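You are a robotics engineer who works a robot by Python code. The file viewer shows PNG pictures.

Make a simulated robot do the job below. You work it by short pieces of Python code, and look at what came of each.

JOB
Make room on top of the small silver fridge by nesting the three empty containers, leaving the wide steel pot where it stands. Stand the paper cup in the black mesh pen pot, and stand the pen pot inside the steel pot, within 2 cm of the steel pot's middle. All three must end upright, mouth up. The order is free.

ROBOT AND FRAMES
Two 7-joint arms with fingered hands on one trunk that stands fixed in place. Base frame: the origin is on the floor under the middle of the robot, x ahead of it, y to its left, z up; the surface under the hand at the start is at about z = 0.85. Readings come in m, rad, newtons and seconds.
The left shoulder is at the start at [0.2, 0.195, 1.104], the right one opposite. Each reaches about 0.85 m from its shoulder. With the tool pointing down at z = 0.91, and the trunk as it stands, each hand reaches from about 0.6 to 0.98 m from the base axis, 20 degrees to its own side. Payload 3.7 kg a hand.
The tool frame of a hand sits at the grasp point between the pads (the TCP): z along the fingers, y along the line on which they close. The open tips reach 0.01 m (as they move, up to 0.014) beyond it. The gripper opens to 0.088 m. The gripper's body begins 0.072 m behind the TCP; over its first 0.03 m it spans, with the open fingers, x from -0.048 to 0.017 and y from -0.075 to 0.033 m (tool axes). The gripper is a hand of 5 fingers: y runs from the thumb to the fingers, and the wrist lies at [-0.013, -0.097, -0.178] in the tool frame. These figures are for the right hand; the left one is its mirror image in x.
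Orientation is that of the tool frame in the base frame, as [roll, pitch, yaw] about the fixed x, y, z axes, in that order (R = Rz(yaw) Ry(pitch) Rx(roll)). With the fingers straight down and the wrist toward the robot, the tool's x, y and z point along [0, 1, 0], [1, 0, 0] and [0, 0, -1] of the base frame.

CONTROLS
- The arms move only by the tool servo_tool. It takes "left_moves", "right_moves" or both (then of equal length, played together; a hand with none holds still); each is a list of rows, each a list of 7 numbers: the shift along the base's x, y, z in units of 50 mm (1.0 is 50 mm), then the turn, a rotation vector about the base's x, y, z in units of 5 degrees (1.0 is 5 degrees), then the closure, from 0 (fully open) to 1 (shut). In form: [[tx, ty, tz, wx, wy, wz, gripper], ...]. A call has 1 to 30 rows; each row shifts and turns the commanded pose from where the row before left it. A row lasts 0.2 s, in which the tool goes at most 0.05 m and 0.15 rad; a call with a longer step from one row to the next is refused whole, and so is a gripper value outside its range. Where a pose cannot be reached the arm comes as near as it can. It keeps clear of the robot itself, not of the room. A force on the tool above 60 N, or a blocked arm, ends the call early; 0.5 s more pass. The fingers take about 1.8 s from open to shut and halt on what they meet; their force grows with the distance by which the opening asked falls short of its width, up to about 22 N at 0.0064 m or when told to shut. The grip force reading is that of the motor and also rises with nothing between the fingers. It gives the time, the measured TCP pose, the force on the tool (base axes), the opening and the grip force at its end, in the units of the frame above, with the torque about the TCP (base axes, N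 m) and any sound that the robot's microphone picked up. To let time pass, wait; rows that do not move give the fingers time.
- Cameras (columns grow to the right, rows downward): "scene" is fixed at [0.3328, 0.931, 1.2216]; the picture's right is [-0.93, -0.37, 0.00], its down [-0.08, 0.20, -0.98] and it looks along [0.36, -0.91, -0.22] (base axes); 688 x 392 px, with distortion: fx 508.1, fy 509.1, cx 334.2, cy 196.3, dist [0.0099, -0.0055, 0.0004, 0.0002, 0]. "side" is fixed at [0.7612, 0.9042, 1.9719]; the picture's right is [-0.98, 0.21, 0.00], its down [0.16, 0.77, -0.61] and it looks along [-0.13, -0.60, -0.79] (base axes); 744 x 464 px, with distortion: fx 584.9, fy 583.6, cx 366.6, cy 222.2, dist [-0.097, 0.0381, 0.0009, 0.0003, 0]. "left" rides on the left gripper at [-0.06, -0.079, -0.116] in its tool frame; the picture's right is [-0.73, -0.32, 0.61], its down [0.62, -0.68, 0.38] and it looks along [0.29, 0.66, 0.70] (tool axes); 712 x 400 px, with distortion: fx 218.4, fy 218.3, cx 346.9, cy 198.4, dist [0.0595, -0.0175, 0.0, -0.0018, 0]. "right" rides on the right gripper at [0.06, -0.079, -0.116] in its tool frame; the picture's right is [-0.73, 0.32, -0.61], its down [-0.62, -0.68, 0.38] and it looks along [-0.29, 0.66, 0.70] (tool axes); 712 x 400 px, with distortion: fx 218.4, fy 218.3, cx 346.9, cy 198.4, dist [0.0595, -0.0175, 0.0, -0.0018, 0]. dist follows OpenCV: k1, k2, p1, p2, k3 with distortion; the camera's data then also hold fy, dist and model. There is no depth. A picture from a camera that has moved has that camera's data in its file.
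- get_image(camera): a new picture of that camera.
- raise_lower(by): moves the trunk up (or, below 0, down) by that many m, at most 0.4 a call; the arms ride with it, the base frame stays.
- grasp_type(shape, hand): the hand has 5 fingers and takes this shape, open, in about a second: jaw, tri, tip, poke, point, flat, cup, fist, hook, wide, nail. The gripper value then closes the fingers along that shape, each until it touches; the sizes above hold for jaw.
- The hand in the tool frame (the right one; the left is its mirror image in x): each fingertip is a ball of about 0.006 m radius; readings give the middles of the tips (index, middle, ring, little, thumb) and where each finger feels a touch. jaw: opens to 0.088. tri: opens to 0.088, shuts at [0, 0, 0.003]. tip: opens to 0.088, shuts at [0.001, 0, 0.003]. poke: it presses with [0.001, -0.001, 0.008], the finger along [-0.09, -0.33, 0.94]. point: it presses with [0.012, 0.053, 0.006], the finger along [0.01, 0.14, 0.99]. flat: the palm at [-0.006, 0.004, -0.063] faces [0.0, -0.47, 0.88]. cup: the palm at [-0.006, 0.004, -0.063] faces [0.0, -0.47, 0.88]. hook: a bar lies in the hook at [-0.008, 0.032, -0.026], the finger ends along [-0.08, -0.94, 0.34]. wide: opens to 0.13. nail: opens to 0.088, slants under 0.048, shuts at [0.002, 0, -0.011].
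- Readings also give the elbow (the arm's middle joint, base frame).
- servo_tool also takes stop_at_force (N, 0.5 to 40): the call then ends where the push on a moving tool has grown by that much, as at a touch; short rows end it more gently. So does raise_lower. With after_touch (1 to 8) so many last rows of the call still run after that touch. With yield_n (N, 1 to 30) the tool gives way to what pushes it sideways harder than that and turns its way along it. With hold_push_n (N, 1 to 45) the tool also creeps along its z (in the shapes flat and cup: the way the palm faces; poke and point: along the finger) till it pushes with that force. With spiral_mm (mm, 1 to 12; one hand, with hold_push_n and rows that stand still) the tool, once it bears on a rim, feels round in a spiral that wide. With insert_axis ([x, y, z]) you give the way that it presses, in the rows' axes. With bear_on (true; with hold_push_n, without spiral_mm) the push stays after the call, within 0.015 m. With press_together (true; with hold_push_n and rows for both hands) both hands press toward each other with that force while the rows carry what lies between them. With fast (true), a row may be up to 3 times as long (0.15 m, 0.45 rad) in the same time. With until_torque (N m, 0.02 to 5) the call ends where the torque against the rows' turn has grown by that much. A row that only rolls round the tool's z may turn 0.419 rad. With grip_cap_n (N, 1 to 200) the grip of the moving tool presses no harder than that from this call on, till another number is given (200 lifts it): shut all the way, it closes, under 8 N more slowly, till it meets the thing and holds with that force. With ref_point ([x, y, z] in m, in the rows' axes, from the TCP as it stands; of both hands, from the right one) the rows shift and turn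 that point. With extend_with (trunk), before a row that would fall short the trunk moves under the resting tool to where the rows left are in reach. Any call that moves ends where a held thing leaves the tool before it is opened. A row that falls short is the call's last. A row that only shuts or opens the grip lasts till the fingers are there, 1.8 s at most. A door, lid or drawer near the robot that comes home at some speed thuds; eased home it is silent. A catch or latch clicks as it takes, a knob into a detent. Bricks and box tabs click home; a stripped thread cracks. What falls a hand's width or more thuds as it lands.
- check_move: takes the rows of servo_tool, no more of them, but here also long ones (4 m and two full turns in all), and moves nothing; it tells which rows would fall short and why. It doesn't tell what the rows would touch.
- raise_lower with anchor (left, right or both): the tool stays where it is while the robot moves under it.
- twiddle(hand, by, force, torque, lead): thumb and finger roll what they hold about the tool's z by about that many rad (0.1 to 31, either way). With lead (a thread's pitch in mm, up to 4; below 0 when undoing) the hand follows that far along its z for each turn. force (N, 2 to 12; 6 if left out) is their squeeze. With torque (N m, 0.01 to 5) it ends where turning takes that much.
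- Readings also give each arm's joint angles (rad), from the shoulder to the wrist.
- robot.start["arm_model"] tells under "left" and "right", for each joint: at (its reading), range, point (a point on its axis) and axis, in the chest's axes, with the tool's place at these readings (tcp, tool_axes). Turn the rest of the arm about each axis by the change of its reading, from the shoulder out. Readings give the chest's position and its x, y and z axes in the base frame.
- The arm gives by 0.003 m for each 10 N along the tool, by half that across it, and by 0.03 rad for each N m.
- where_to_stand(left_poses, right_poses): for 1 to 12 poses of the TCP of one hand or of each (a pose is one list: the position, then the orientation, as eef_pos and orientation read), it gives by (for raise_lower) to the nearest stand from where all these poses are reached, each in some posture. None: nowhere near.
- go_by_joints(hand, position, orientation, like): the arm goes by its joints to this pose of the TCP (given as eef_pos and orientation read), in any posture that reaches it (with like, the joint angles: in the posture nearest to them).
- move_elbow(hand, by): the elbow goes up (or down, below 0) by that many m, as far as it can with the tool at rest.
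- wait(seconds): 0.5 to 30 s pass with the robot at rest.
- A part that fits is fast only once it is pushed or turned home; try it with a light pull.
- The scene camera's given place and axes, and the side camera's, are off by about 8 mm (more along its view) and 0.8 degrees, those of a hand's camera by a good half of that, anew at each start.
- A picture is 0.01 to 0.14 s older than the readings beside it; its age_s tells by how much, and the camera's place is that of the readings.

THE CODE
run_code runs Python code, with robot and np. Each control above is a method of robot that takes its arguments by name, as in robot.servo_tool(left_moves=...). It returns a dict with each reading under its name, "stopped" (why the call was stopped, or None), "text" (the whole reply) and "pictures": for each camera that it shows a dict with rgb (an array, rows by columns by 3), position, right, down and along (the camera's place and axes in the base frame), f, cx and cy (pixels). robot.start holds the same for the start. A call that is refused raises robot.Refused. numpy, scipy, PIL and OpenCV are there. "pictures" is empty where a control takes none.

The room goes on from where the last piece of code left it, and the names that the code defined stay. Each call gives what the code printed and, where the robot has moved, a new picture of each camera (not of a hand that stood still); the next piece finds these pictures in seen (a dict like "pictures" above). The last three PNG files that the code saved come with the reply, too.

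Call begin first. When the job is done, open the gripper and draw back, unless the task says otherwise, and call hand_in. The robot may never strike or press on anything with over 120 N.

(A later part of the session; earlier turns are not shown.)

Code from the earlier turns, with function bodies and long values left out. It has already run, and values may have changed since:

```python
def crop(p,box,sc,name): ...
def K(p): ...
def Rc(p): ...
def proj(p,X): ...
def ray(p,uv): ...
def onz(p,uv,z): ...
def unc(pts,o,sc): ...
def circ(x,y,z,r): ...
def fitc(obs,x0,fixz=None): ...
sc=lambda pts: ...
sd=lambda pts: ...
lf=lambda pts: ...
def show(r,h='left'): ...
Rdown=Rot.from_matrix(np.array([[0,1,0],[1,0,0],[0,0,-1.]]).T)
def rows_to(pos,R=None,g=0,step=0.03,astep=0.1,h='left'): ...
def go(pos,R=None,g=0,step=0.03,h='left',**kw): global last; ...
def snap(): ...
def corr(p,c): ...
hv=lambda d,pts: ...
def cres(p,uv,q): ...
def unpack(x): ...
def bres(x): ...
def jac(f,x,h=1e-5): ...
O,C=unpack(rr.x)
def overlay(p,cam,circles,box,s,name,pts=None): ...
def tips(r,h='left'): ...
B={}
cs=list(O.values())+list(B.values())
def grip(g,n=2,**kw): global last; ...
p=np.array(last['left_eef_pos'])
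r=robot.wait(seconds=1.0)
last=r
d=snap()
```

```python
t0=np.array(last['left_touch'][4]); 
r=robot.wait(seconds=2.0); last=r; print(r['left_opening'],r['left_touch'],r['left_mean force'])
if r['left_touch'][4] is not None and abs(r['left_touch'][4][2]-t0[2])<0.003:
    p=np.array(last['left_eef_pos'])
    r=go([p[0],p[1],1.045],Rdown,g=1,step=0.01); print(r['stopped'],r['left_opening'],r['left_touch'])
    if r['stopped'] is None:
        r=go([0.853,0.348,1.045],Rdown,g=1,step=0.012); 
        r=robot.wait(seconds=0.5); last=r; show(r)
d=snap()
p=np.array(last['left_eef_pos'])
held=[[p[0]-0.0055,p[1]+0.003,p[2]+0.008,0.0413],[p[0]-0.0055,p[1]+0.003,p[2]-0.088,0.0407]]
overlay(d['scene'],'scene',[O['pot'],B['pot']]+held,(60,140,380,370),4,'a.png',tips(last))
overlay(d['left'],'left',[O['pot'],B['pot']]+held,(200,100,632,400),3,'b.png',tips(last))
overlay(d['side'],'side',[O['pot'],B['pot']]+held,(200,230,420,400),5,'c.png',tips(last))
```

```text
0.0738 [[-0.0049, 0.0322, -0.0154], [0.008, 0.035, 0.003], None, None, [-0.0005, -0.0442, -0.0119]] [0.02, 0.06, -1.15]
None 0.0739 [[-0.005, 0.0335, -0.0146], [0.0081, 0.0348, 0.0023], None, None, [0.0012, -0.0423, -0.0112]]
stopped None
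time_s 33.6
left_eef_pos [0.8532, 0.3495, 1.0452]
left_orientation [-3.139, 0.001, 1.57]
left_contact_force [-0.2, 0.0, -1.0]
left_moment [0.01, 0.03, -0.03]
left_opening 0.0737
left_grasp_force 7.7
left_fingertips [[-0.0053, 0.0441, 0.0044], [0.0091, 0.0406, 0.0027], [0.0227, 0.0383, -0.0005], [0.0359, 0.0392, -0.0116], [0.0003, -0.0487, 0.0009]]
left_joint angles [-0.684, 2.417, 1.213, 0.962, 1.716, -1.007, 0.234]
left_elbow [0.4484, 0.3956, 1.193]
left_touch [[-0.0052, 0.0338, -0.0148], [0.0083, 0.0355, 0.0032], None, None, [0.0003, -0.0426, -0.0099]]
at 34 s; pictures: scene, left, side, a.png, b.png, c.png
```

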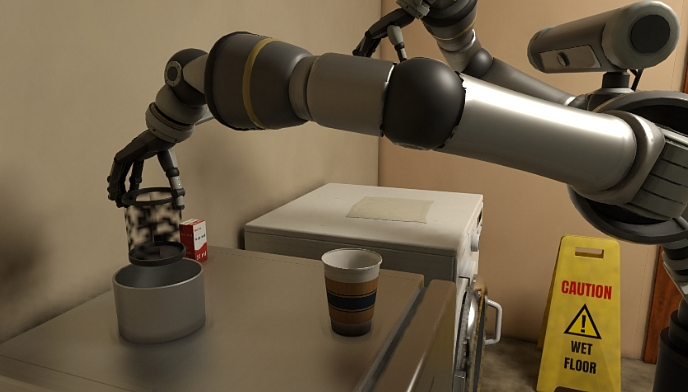

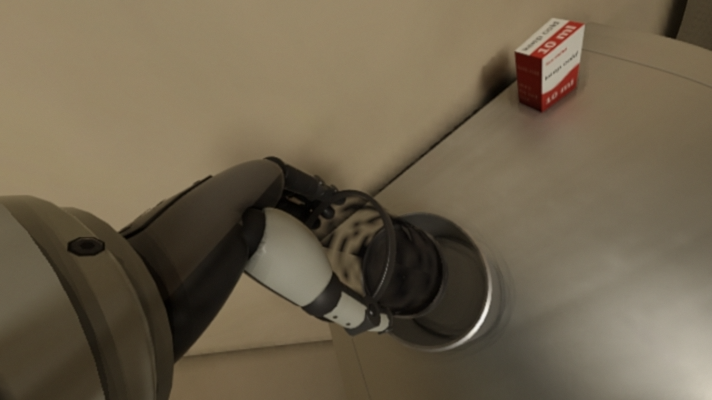

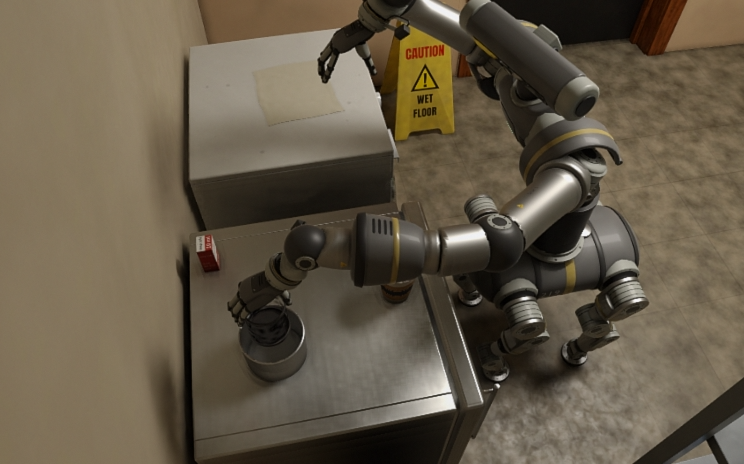

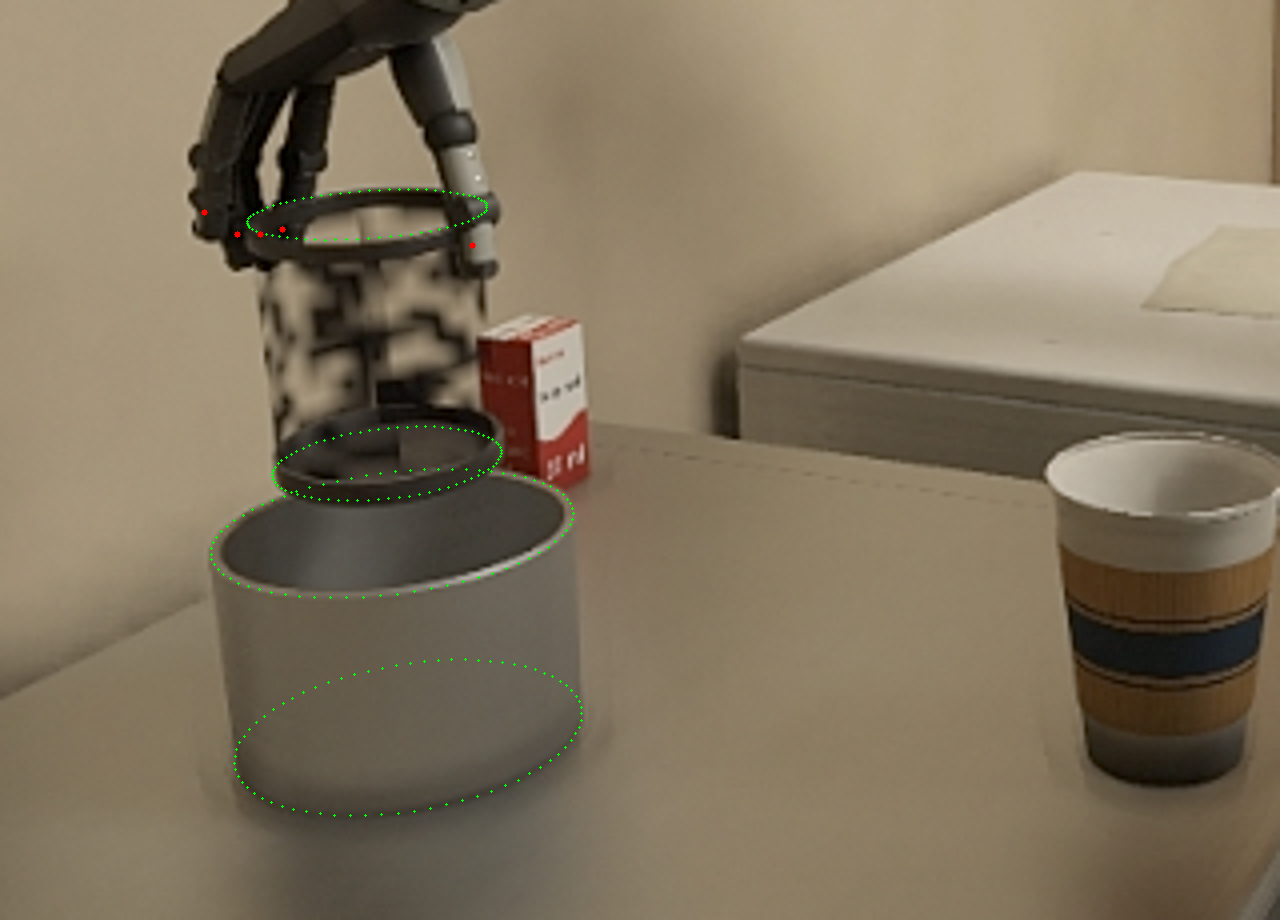

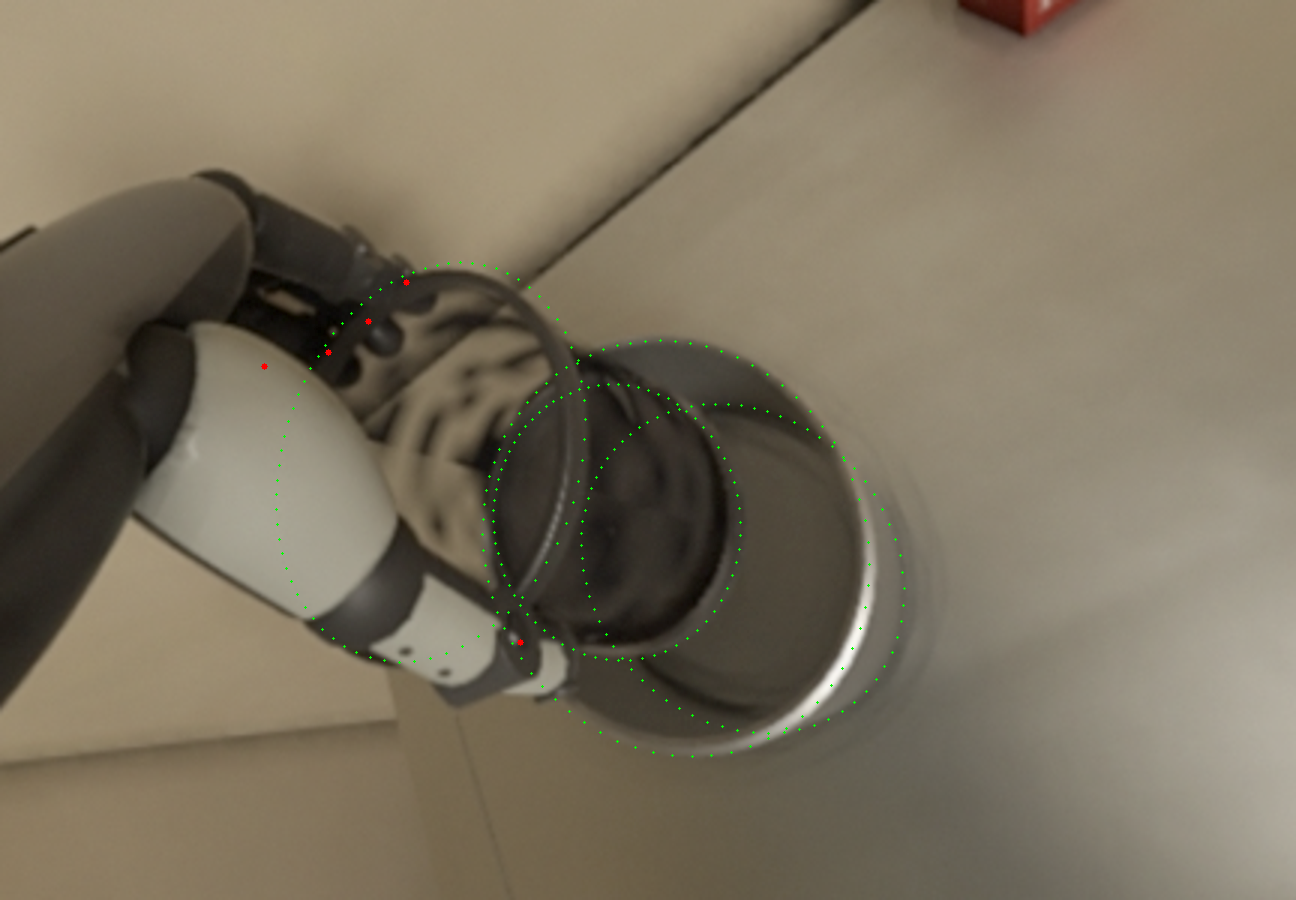

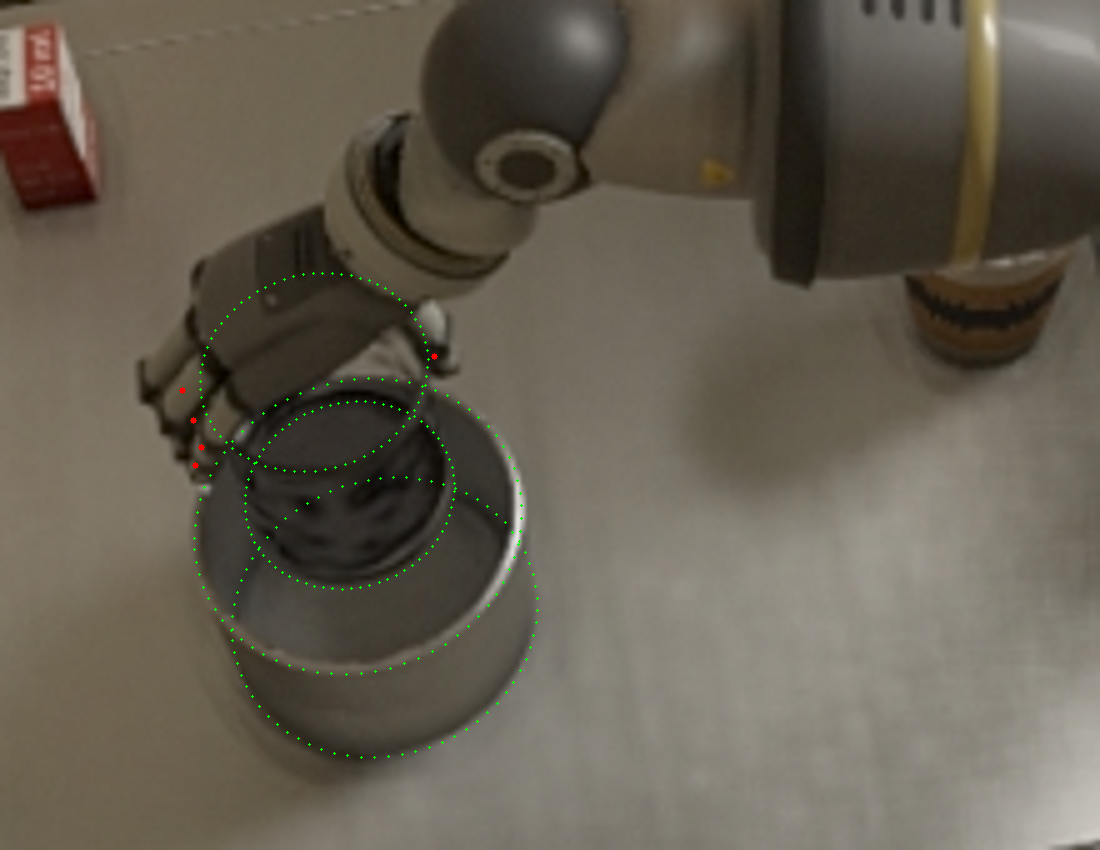

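```python
r=go([0.852,0.349,0.955],Rdown,g=1,step=0.01,stop_at_force=2.5); print(r['stopped'],r['left_eef_pos'],r['left_contact_force'],r['left_touch'])
if r['stopped'] is None:
    r=go([0.852,0.349,0.932],Rdown,g=1,step=0.0015,stop_at_force=1.8); print(r['stopped'],r['left_eef_pos'],r['left_contact_force'],r['left_touch'])
r=robot.wait(seconds=0.5); last=r; show(r); print(r['left_mean force'])
d=snap()
p=np.array(last['left_eef_pos'])
held=[[p[0]-0.004,p[1]+0.002,p[2]+0.007,0.0413]]
overlay(d['scene'],'scene',[O['pot'],B['pot']]+held,(60,140,380,370),4,'a.png',tips(last))
overlay(d['left'],'left',[O['pot'],B['pot']]+held,(200,100,632,400),3,'b.png',tips(last))
overlay(d['side'],'side',[O['pot'],B['pot']]+held,(200,230,420,400),5,'c.png',tips(last))
```

```text
None [0.8517, 0.3502, 0.9571] [0.1, 0.1, -1.4] [[-0.0054, 0.0331, -0.0142], [0.0082, 0.035, 0.0046], None, None, [-0.0003, -0.0442, -0.0131]]
stopped in row 14 (left hand): the force on the tool changed by as much as was asked; the commanded pose now lies on the row's line, as far along as the tool got [0.8534, 0.3469, 0.9393] [0.7, -0.5, 1.0] [[-0.0053, 0.0332, -0.0134], [0.0081, 0.0355, 0.0044], None, None, [-0.0006, -0.0438, -0.0132]]
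stopped None
time_s 41.4
left_eef_pos [0.8534, 0.3469, 0.9394]
left_orientation [-3.137, 0.0, 1.57]
left_contact_force [0.5, -0.7, 0.3]
left_moment [-0.01, 0.04, 0.0]
left_opening 0.0744
left_grasp_force 7.1
left_fingertips [[-0.005, 0.0432, 0.0037], [0.0092, 0.039, 0.0038], [0.0227, 0.0383, -0.0005], [0.0359, 0.0392, -0.0116], [-0.0003, -0.0488, 0.0012]]
left_joint angles [-0.798, 2.368, 1.15, 1.079, 1.635, -0.815, 0.346]
left_elbow [0.455, 0.4062, 1.1528]
left_touch [[-0.0055, 0.0335, -0.014], [0.0075, 0.0352, 0.0035], None, None, [0.0004, -0.0439, -0.0134]]
[0.27, -0.57, 0.12]
at 41 s; pictures: scene, left, side, a.png, b.png, c.png
```

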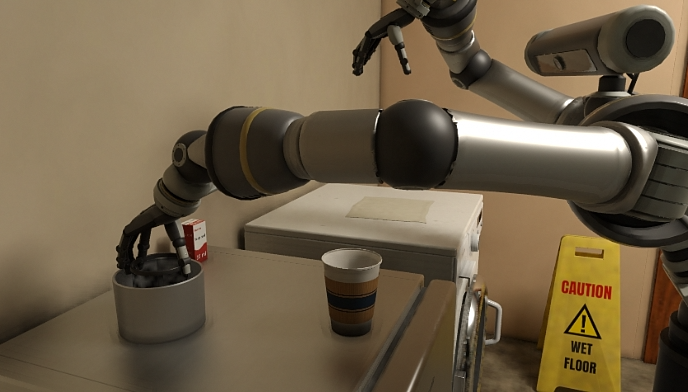

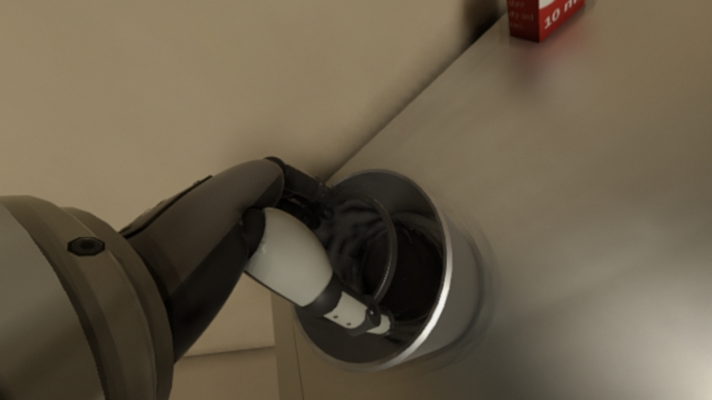

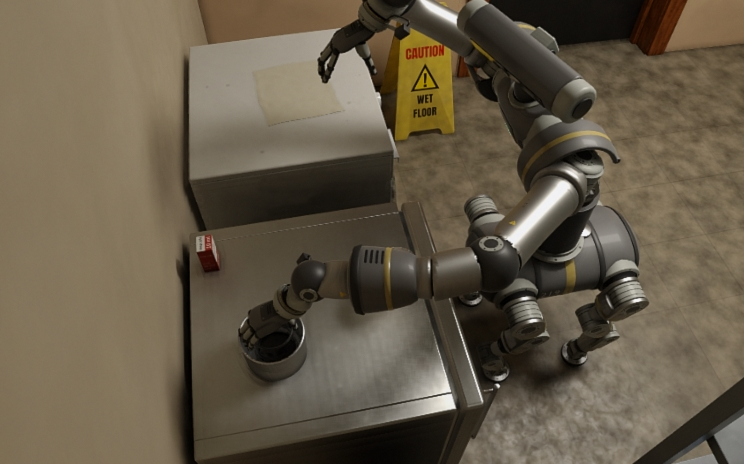

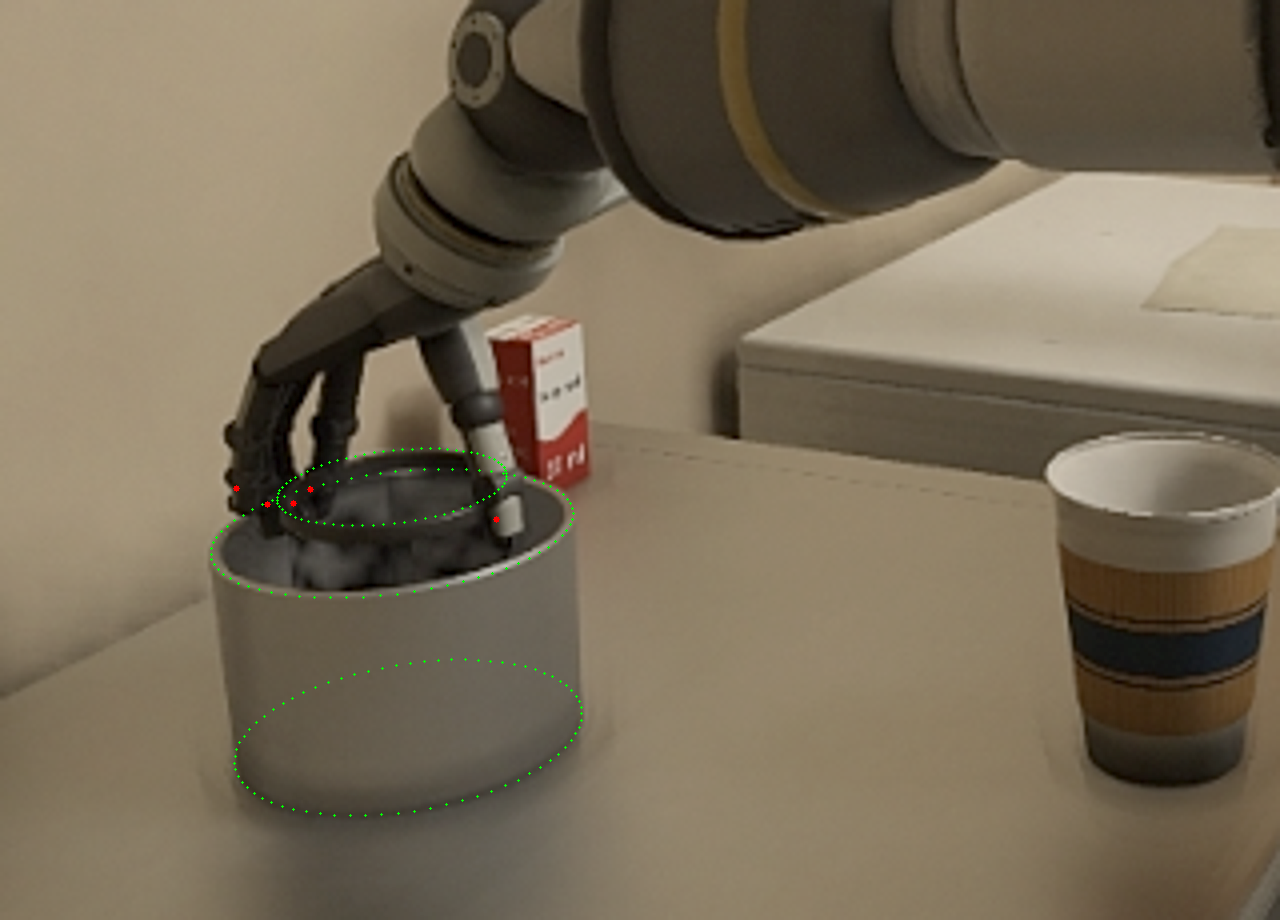

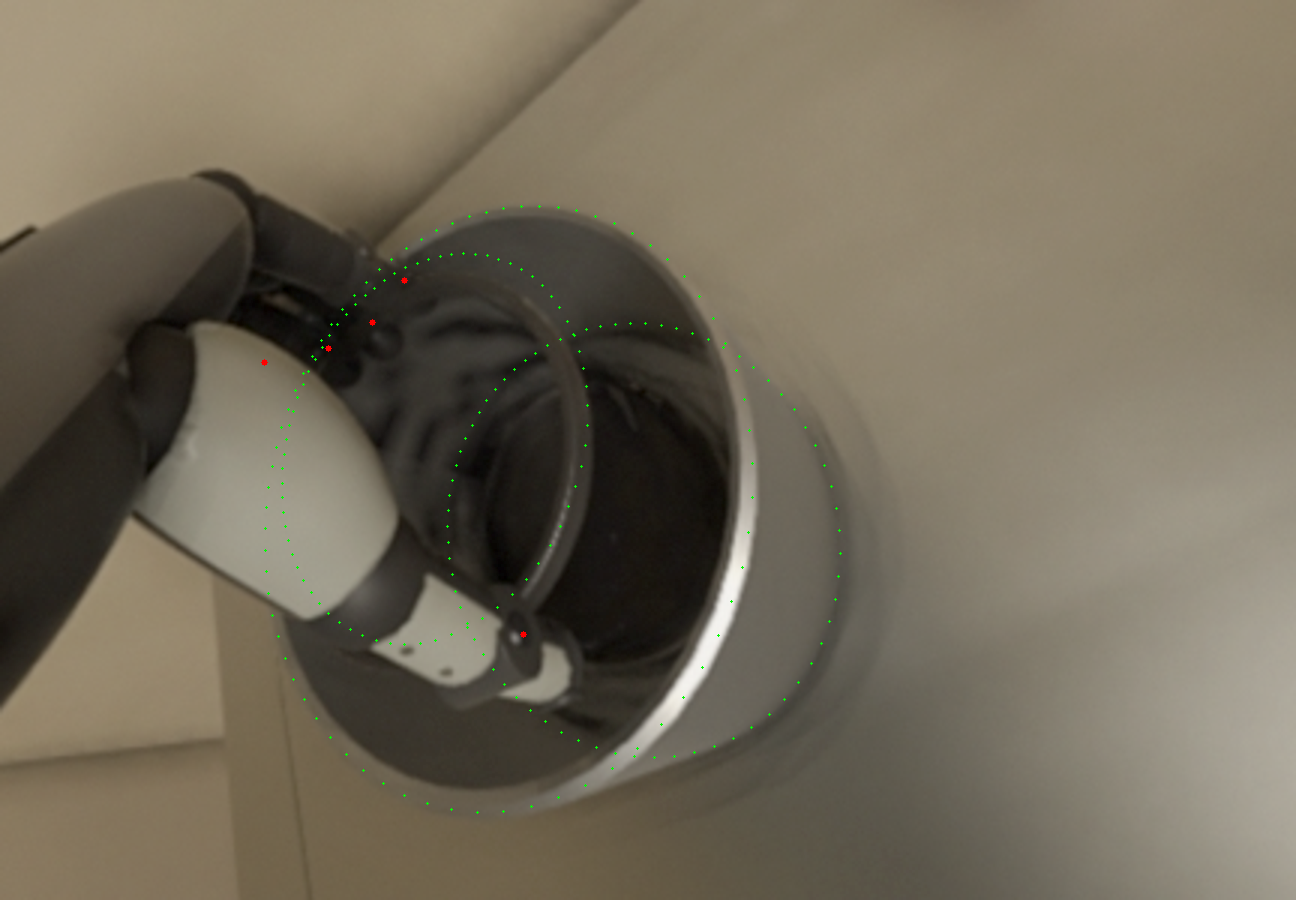

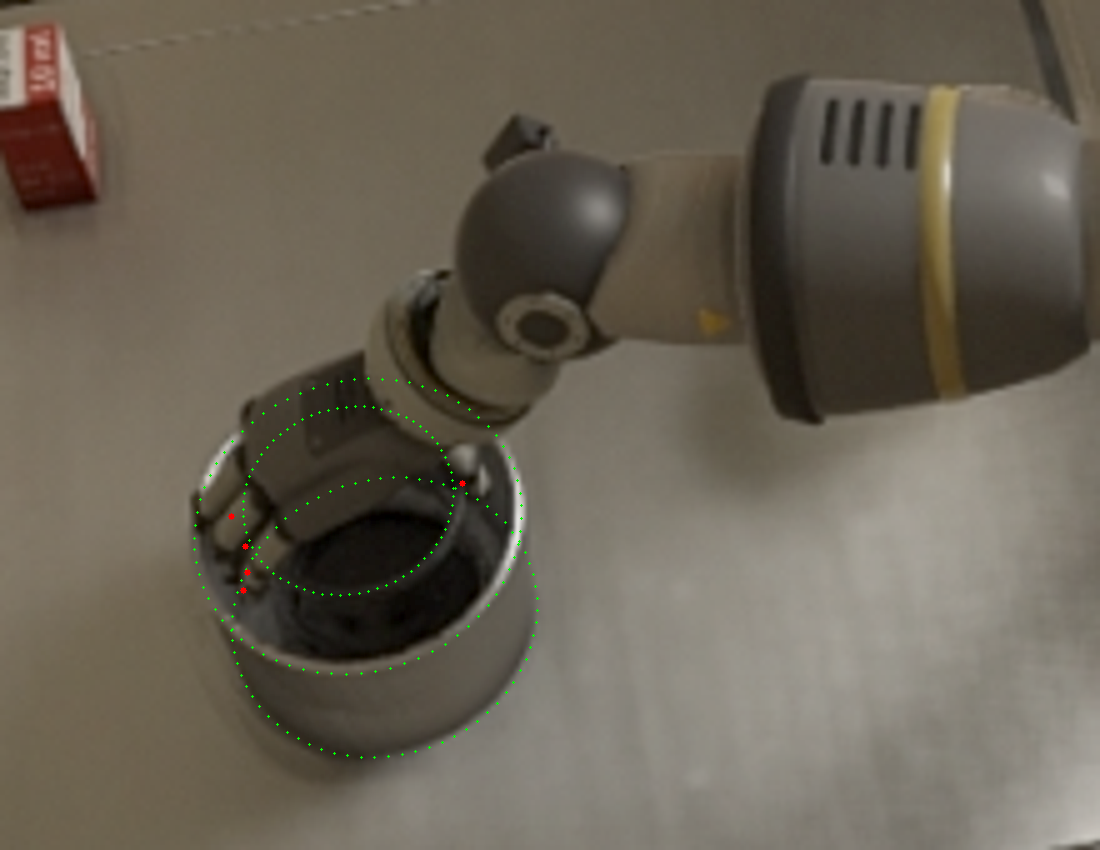

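```python
r=grip(0.27,n=2); show(r)
if all(t is None for t in (r.get('left_touch') or [None])):
    p=np.array(last['left_eef_pos'])
    r=go([p[0]-0.002,p[1],0.975],None,g=0.27,step=0.005,stop_at_force=2.5); show(r)
    if r['stopped'] is None:
        r=go([0.83,0.37,1.04],Rdown,g=0.27,step=0.02); r=robot.wait(seconds=0.5); last=r
d=snap()
held=[[0.848,0.350,0.946,0.0413]]
overlay(d['scene'],'scene',[O['pot'],B['pot']]+held,(60,140,380,370),4,'a.png',tips(last))
overlay(d['left'],'left',[O['pot'],B['pot']]+held,(280,100,712,400),3,'b.png',tips(last))
```

```text
stopped None
time_s 43.6
left_eef_pos [0.8533, 0.3471, 0.9394]
left_orientation [-3.139, 0.001, 1.57]
left_contact_force [0.7, -0.1, -0.3]
left_moment [0.02, -0.01, 0.05]
left_opening 0.0948
left_grasp_force 0.1
left_fingertips [[-0.0044, 0.0531, 0.0004], [0.01, 0.0537, 0.0021], [0.0227, 0.0546, -0.0023], [0.0363, 0.0518, -0.017], [0.0002, -0.0544, -0.0013]]
left_joint angles [-0.798, 2.368, 1.15, 1.08, 1.635, -0.813, 0.346]
left_elbow [0.455, 0.4062, 1.1528]
stopped None
time_s 45.8
left_eef_pos [0.85, 0.3467, 0.974]
left_orientation [3.138, -0.003, 1.569]
left_contact_force [-0.3, -0.2, 0.2]
left_moment [-0.01, 0.0, -0.02]
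left_opening 0.0948
left_grasp_force 0.1
left_fingertips [[-0.0044, 0.0531, 0.0004], [0.01, 0.0537, 0.0021], [0.0227, 0.0546, -0.0023], [0.0375, 0.0518, -0.0187], [0.0002, -0.0544, -0.0013]]
left_joint angles [-0.735, 2.36, 1.154, 1.096, 1.646, -0.867, 0.34]
left_elbow [0.4464, 0.41, 1.169]
at 47 s; pictures: scene, left, side, a.png, b.png
```

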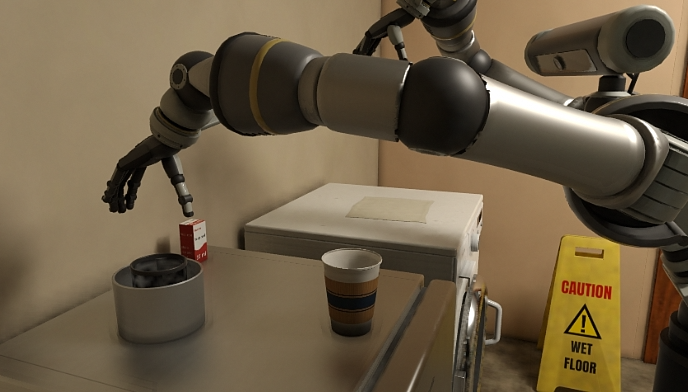

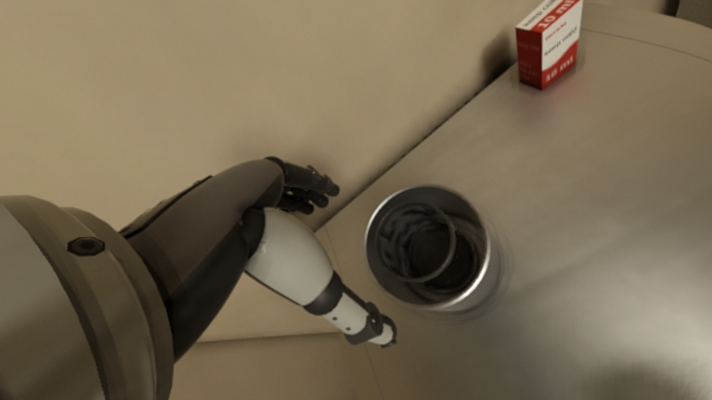

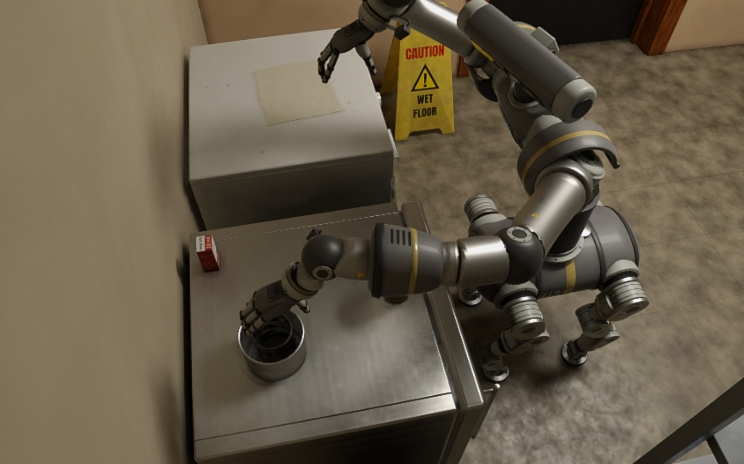

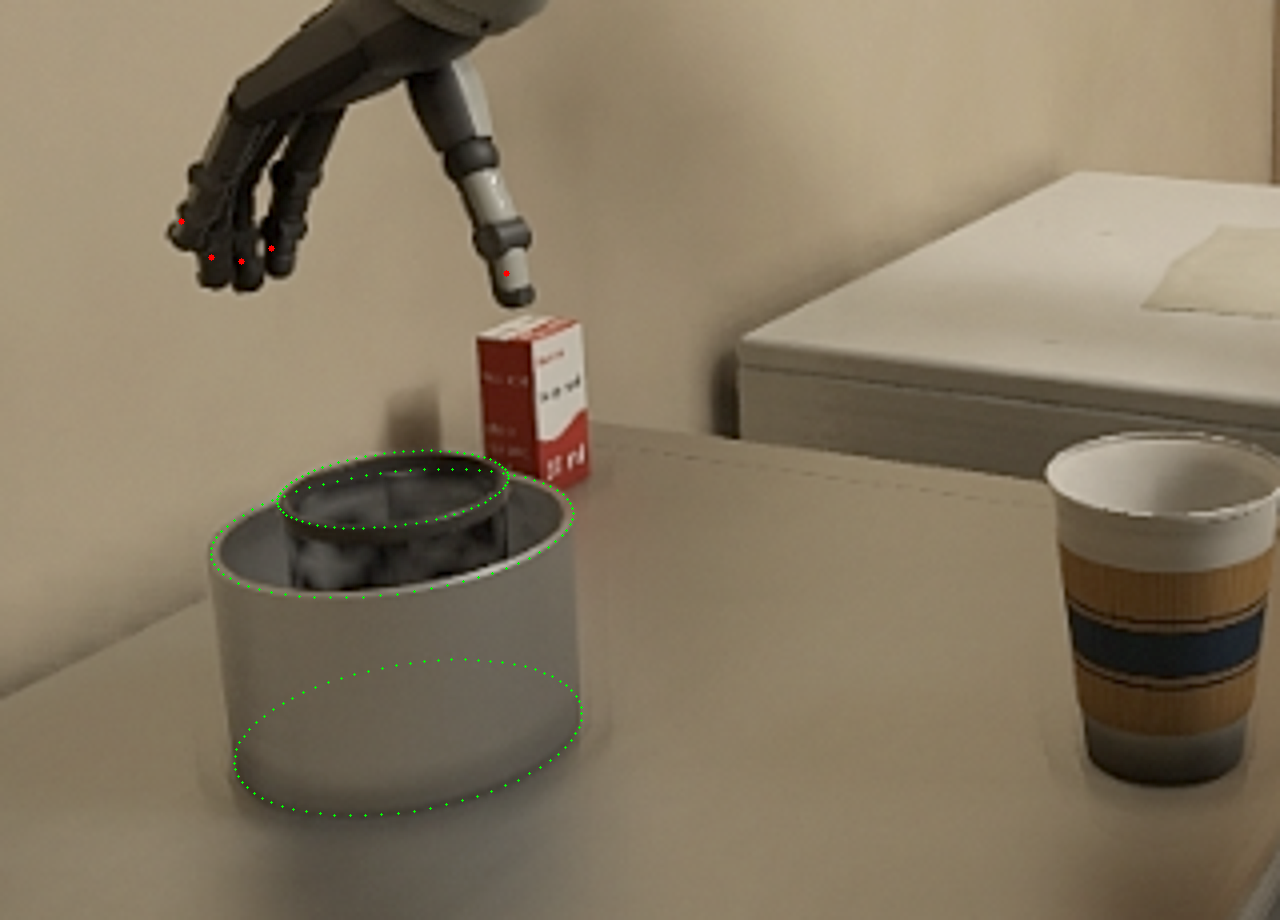

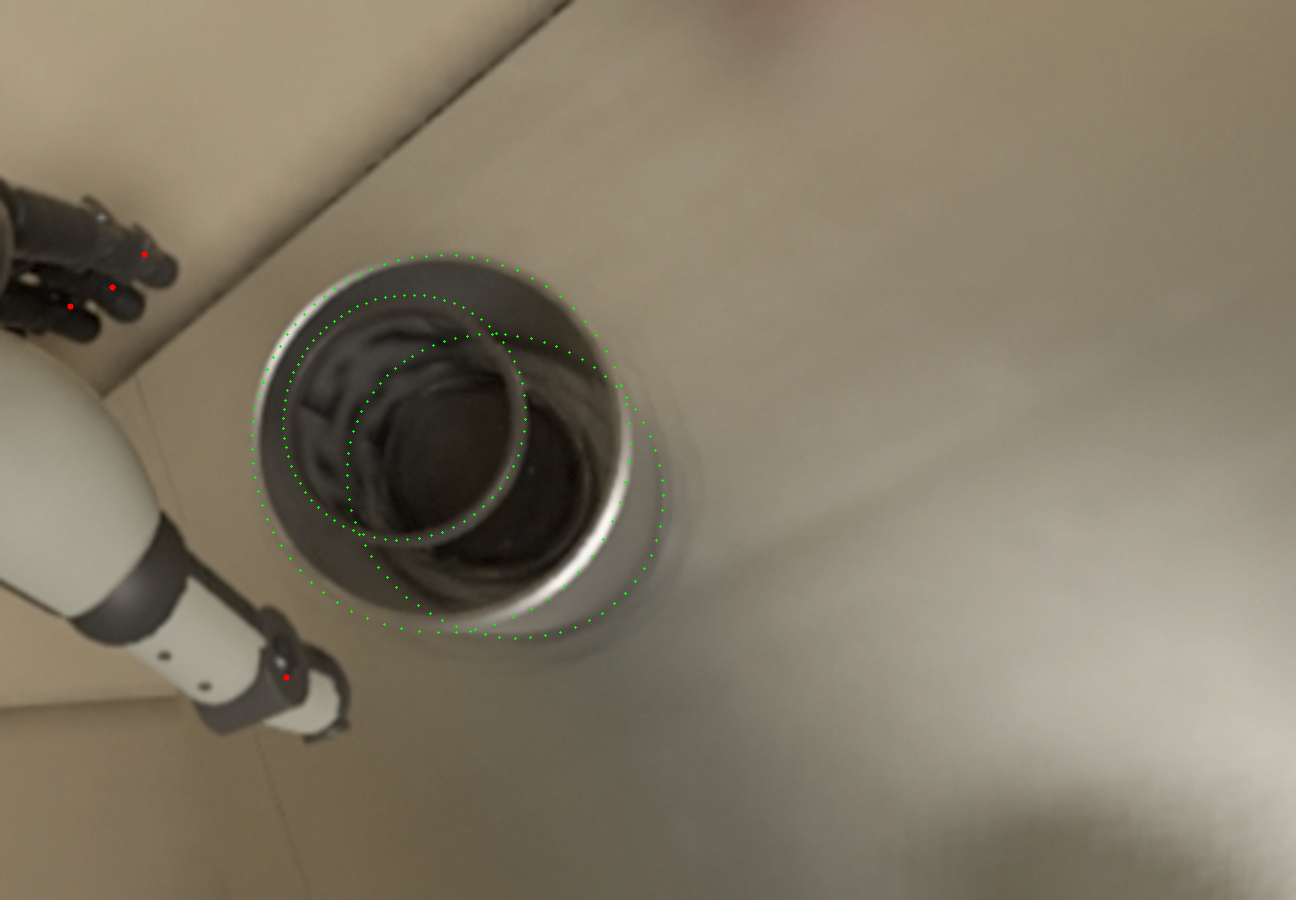

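```python
dpen=d
print(robot.check_move(left_moves=[[(0.576-last['left_eef_pos'][0])/.05,(0.253-last['left_eef_pos'][1])/.05,0,0,0,0,0.1],[0,0,-0.09/.05,0,0,0,0.1]])['text'])
r=go([0.576,0.254,1.04],Rdown,g=0.1,step=0.03)
r=go([0.576,0.254,0.985],Rdown,g=0.1,step=0.01,stop_at_force=2.5); r=robot.wait(seconds=0.5); last=r; show(r)
d=snap()
overlay(d['scene'],'scene',[O['cup'],B['cup']],(200,140,520,370),4,'a.png',tips(last))
overlay(d['left'],'left',[O['cup'],B['cup']],(200,100,632,400),3,'b.png',tips(last))
```

```text
every row is in reach
left fingertips at the last pose, as now bent (base frame): [[0.63, 0.248, 0.95], [0.63, 0.263, 0.948], [0.631, 0.276, 0.952], [0.629, 0.29, 0.969], [0.523, 0.253, 0.951]]
stopped None
time_s 54.1
left_eef_pos [0.576, 0.2541, 0.9848]
left_orientation [-3.139, 0.001, 1.572]
left_contact_force [-0.2, 0.1, -0.2]
left_moment [-0.01, 0.02, 0.0]
left_opening 0.1167
left_grasp_force 0.1
left_fingertips [[-0.0053, 0.0645, -0.007], [0.0088, 0.0633, -0.0049], [0.0237, 0.0652, -0.009], [0.0368, 0.0605, -0.0247], [0.0002, -0.0653, -0.0072]]
left_joint angles [-0.279, 1.813, 1.012, 2.391, 1.236, -1.241, 1.114]
left_elbow [0.2926, 0.5116, 1.1578]
at 54 s; pictures: scene, left, side, a.png, b.png
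```

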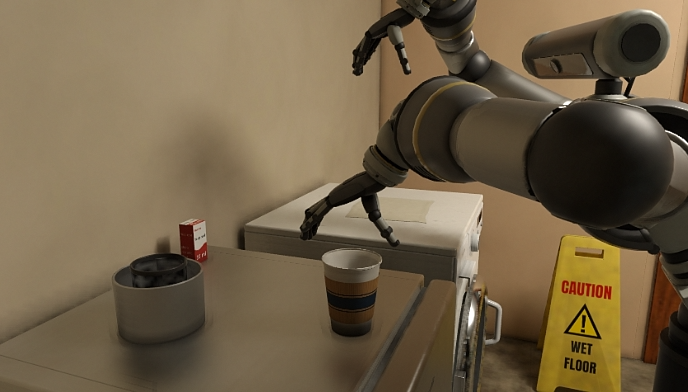

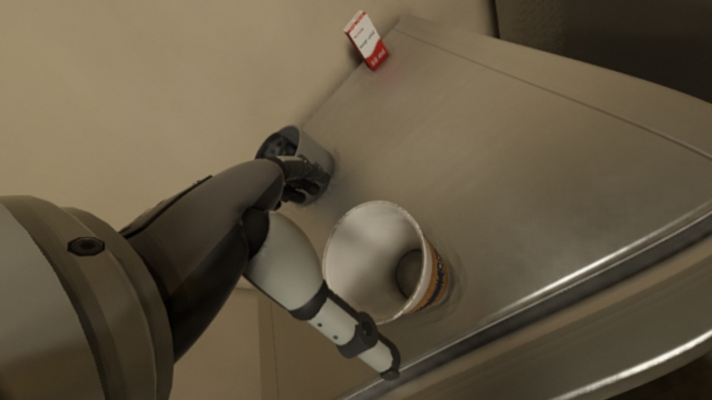

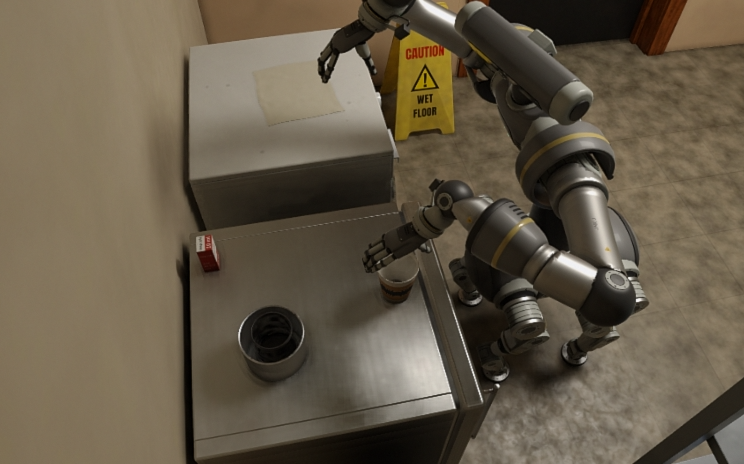

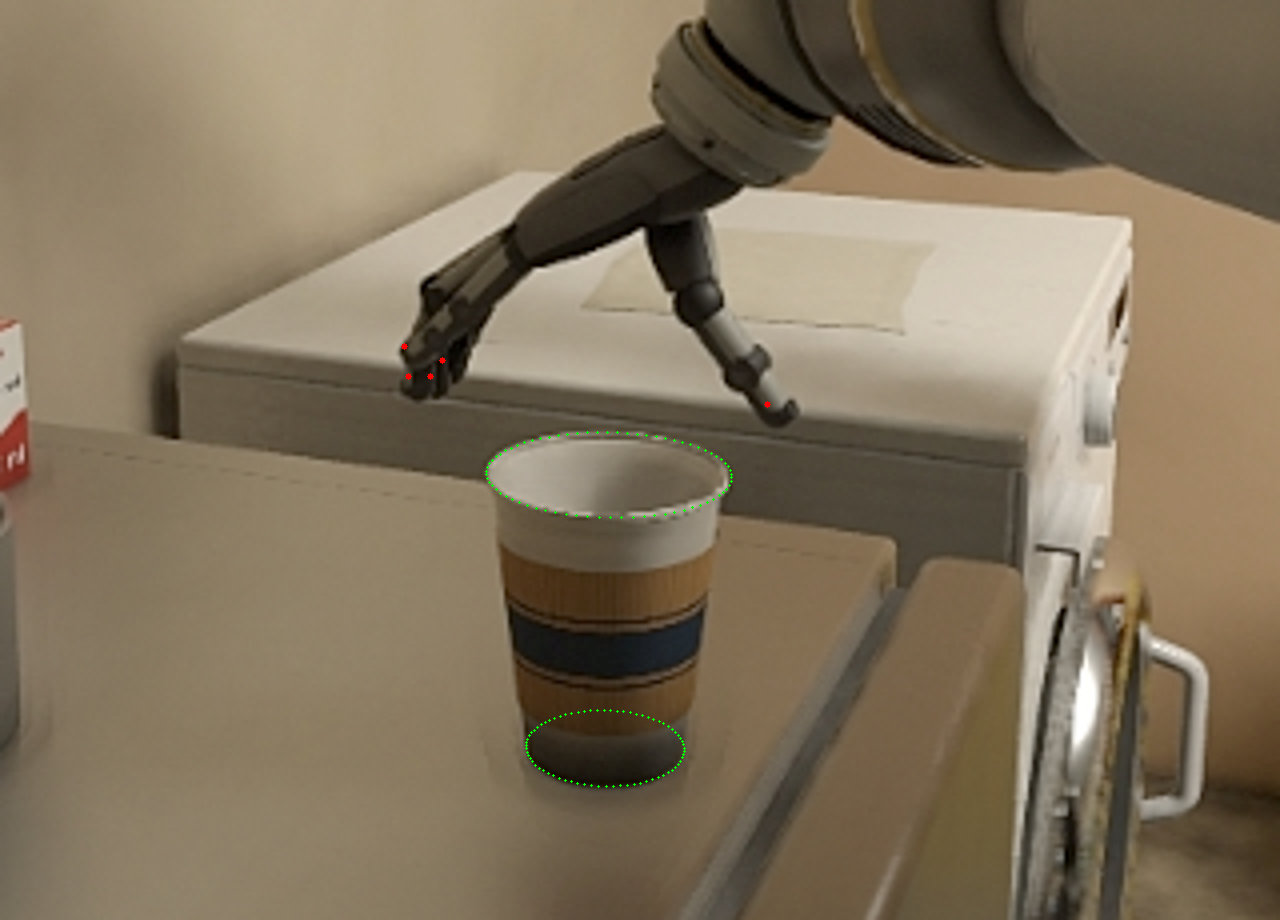

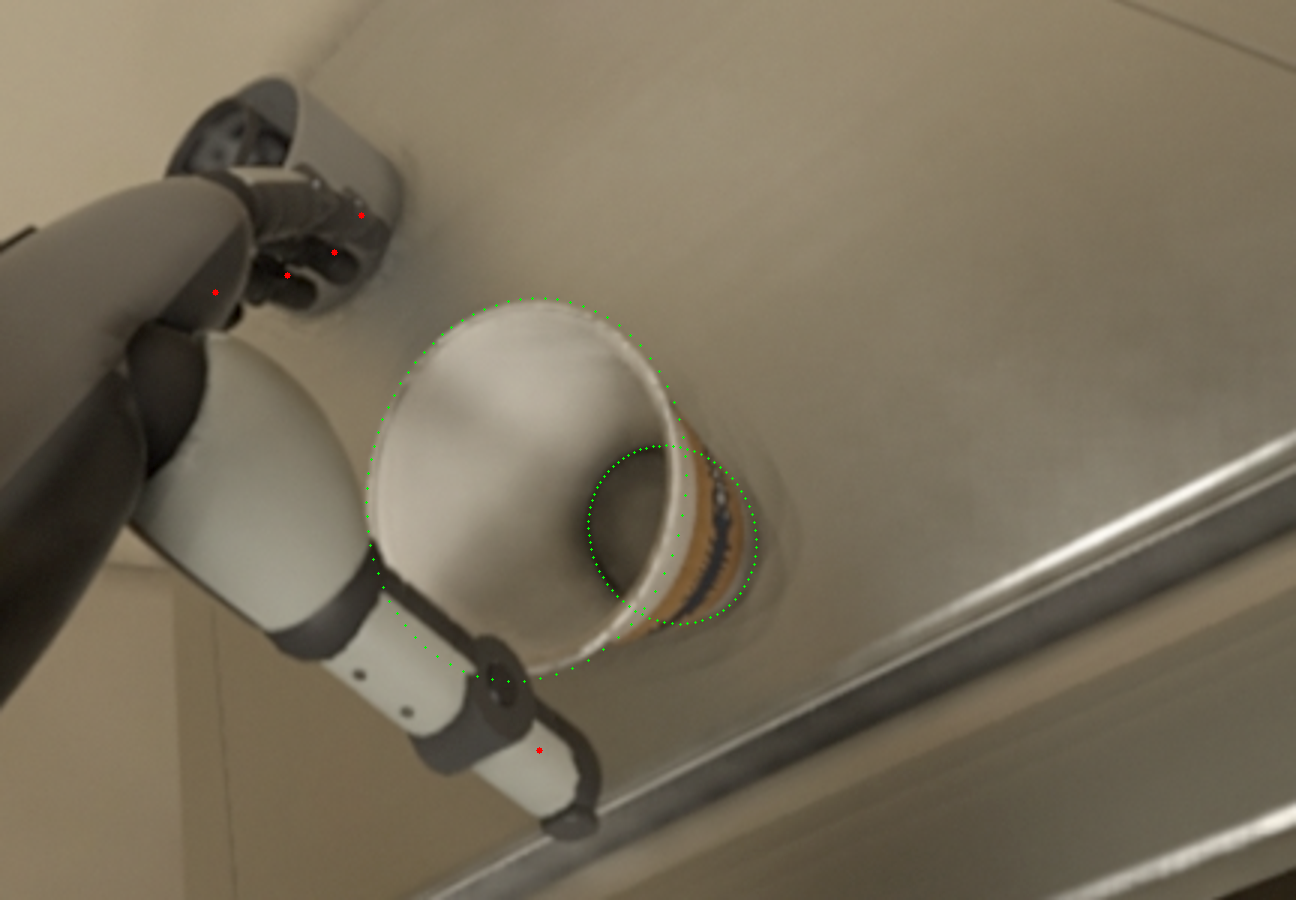

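```python
r=go([0.575,0.254,0.952],Rdown,g=0.1,step=0.006,stop_at_force=2); print(r['stopped'],r['left_eef_pos'])
r=grip(0.19,n=2,grip_cap_n=4); show(r)
d=snap()
overlay(d['scene'],'scene',[O['cup'],B['cup']],(270,170,430,350),6,'a.png',tips(last))
overlay(d['left'],'left',[O['cup'],B['cup']],(200,100,632,400),3,'b.png',tips(last))
```

```text
None [0.5762, 0.2542, 0.952]
stopped None
time_s 57.2
left_eef_pos [0.5761, 0.2542, 0.9521]
left_orientation [3.136, -0.002, 1.573]
left_contact_force [0.6, 0.0, 0.1]
left_moment [0.0, -0.03, -0.03]
left_opening 0.1054
left_grasp_force 0.1
left_fingertips [[-0.005, 0.0573, -0.003], [0.0088, 0.0587, -0.0012], [0.0228, 0.0593, -0.0047], [0.0363, 0.0554, -0.0211], [-0.0002, -0.0579, -0.0035]]
left_joint angles [-0.339, 1.805, 0.951, 2.417, 1.11, -1.19, 1.169]
left_elbow [0.2935, 0.514, 1.1461]
at 57 s; pictures: scene, left, side, a.png, b.png
```

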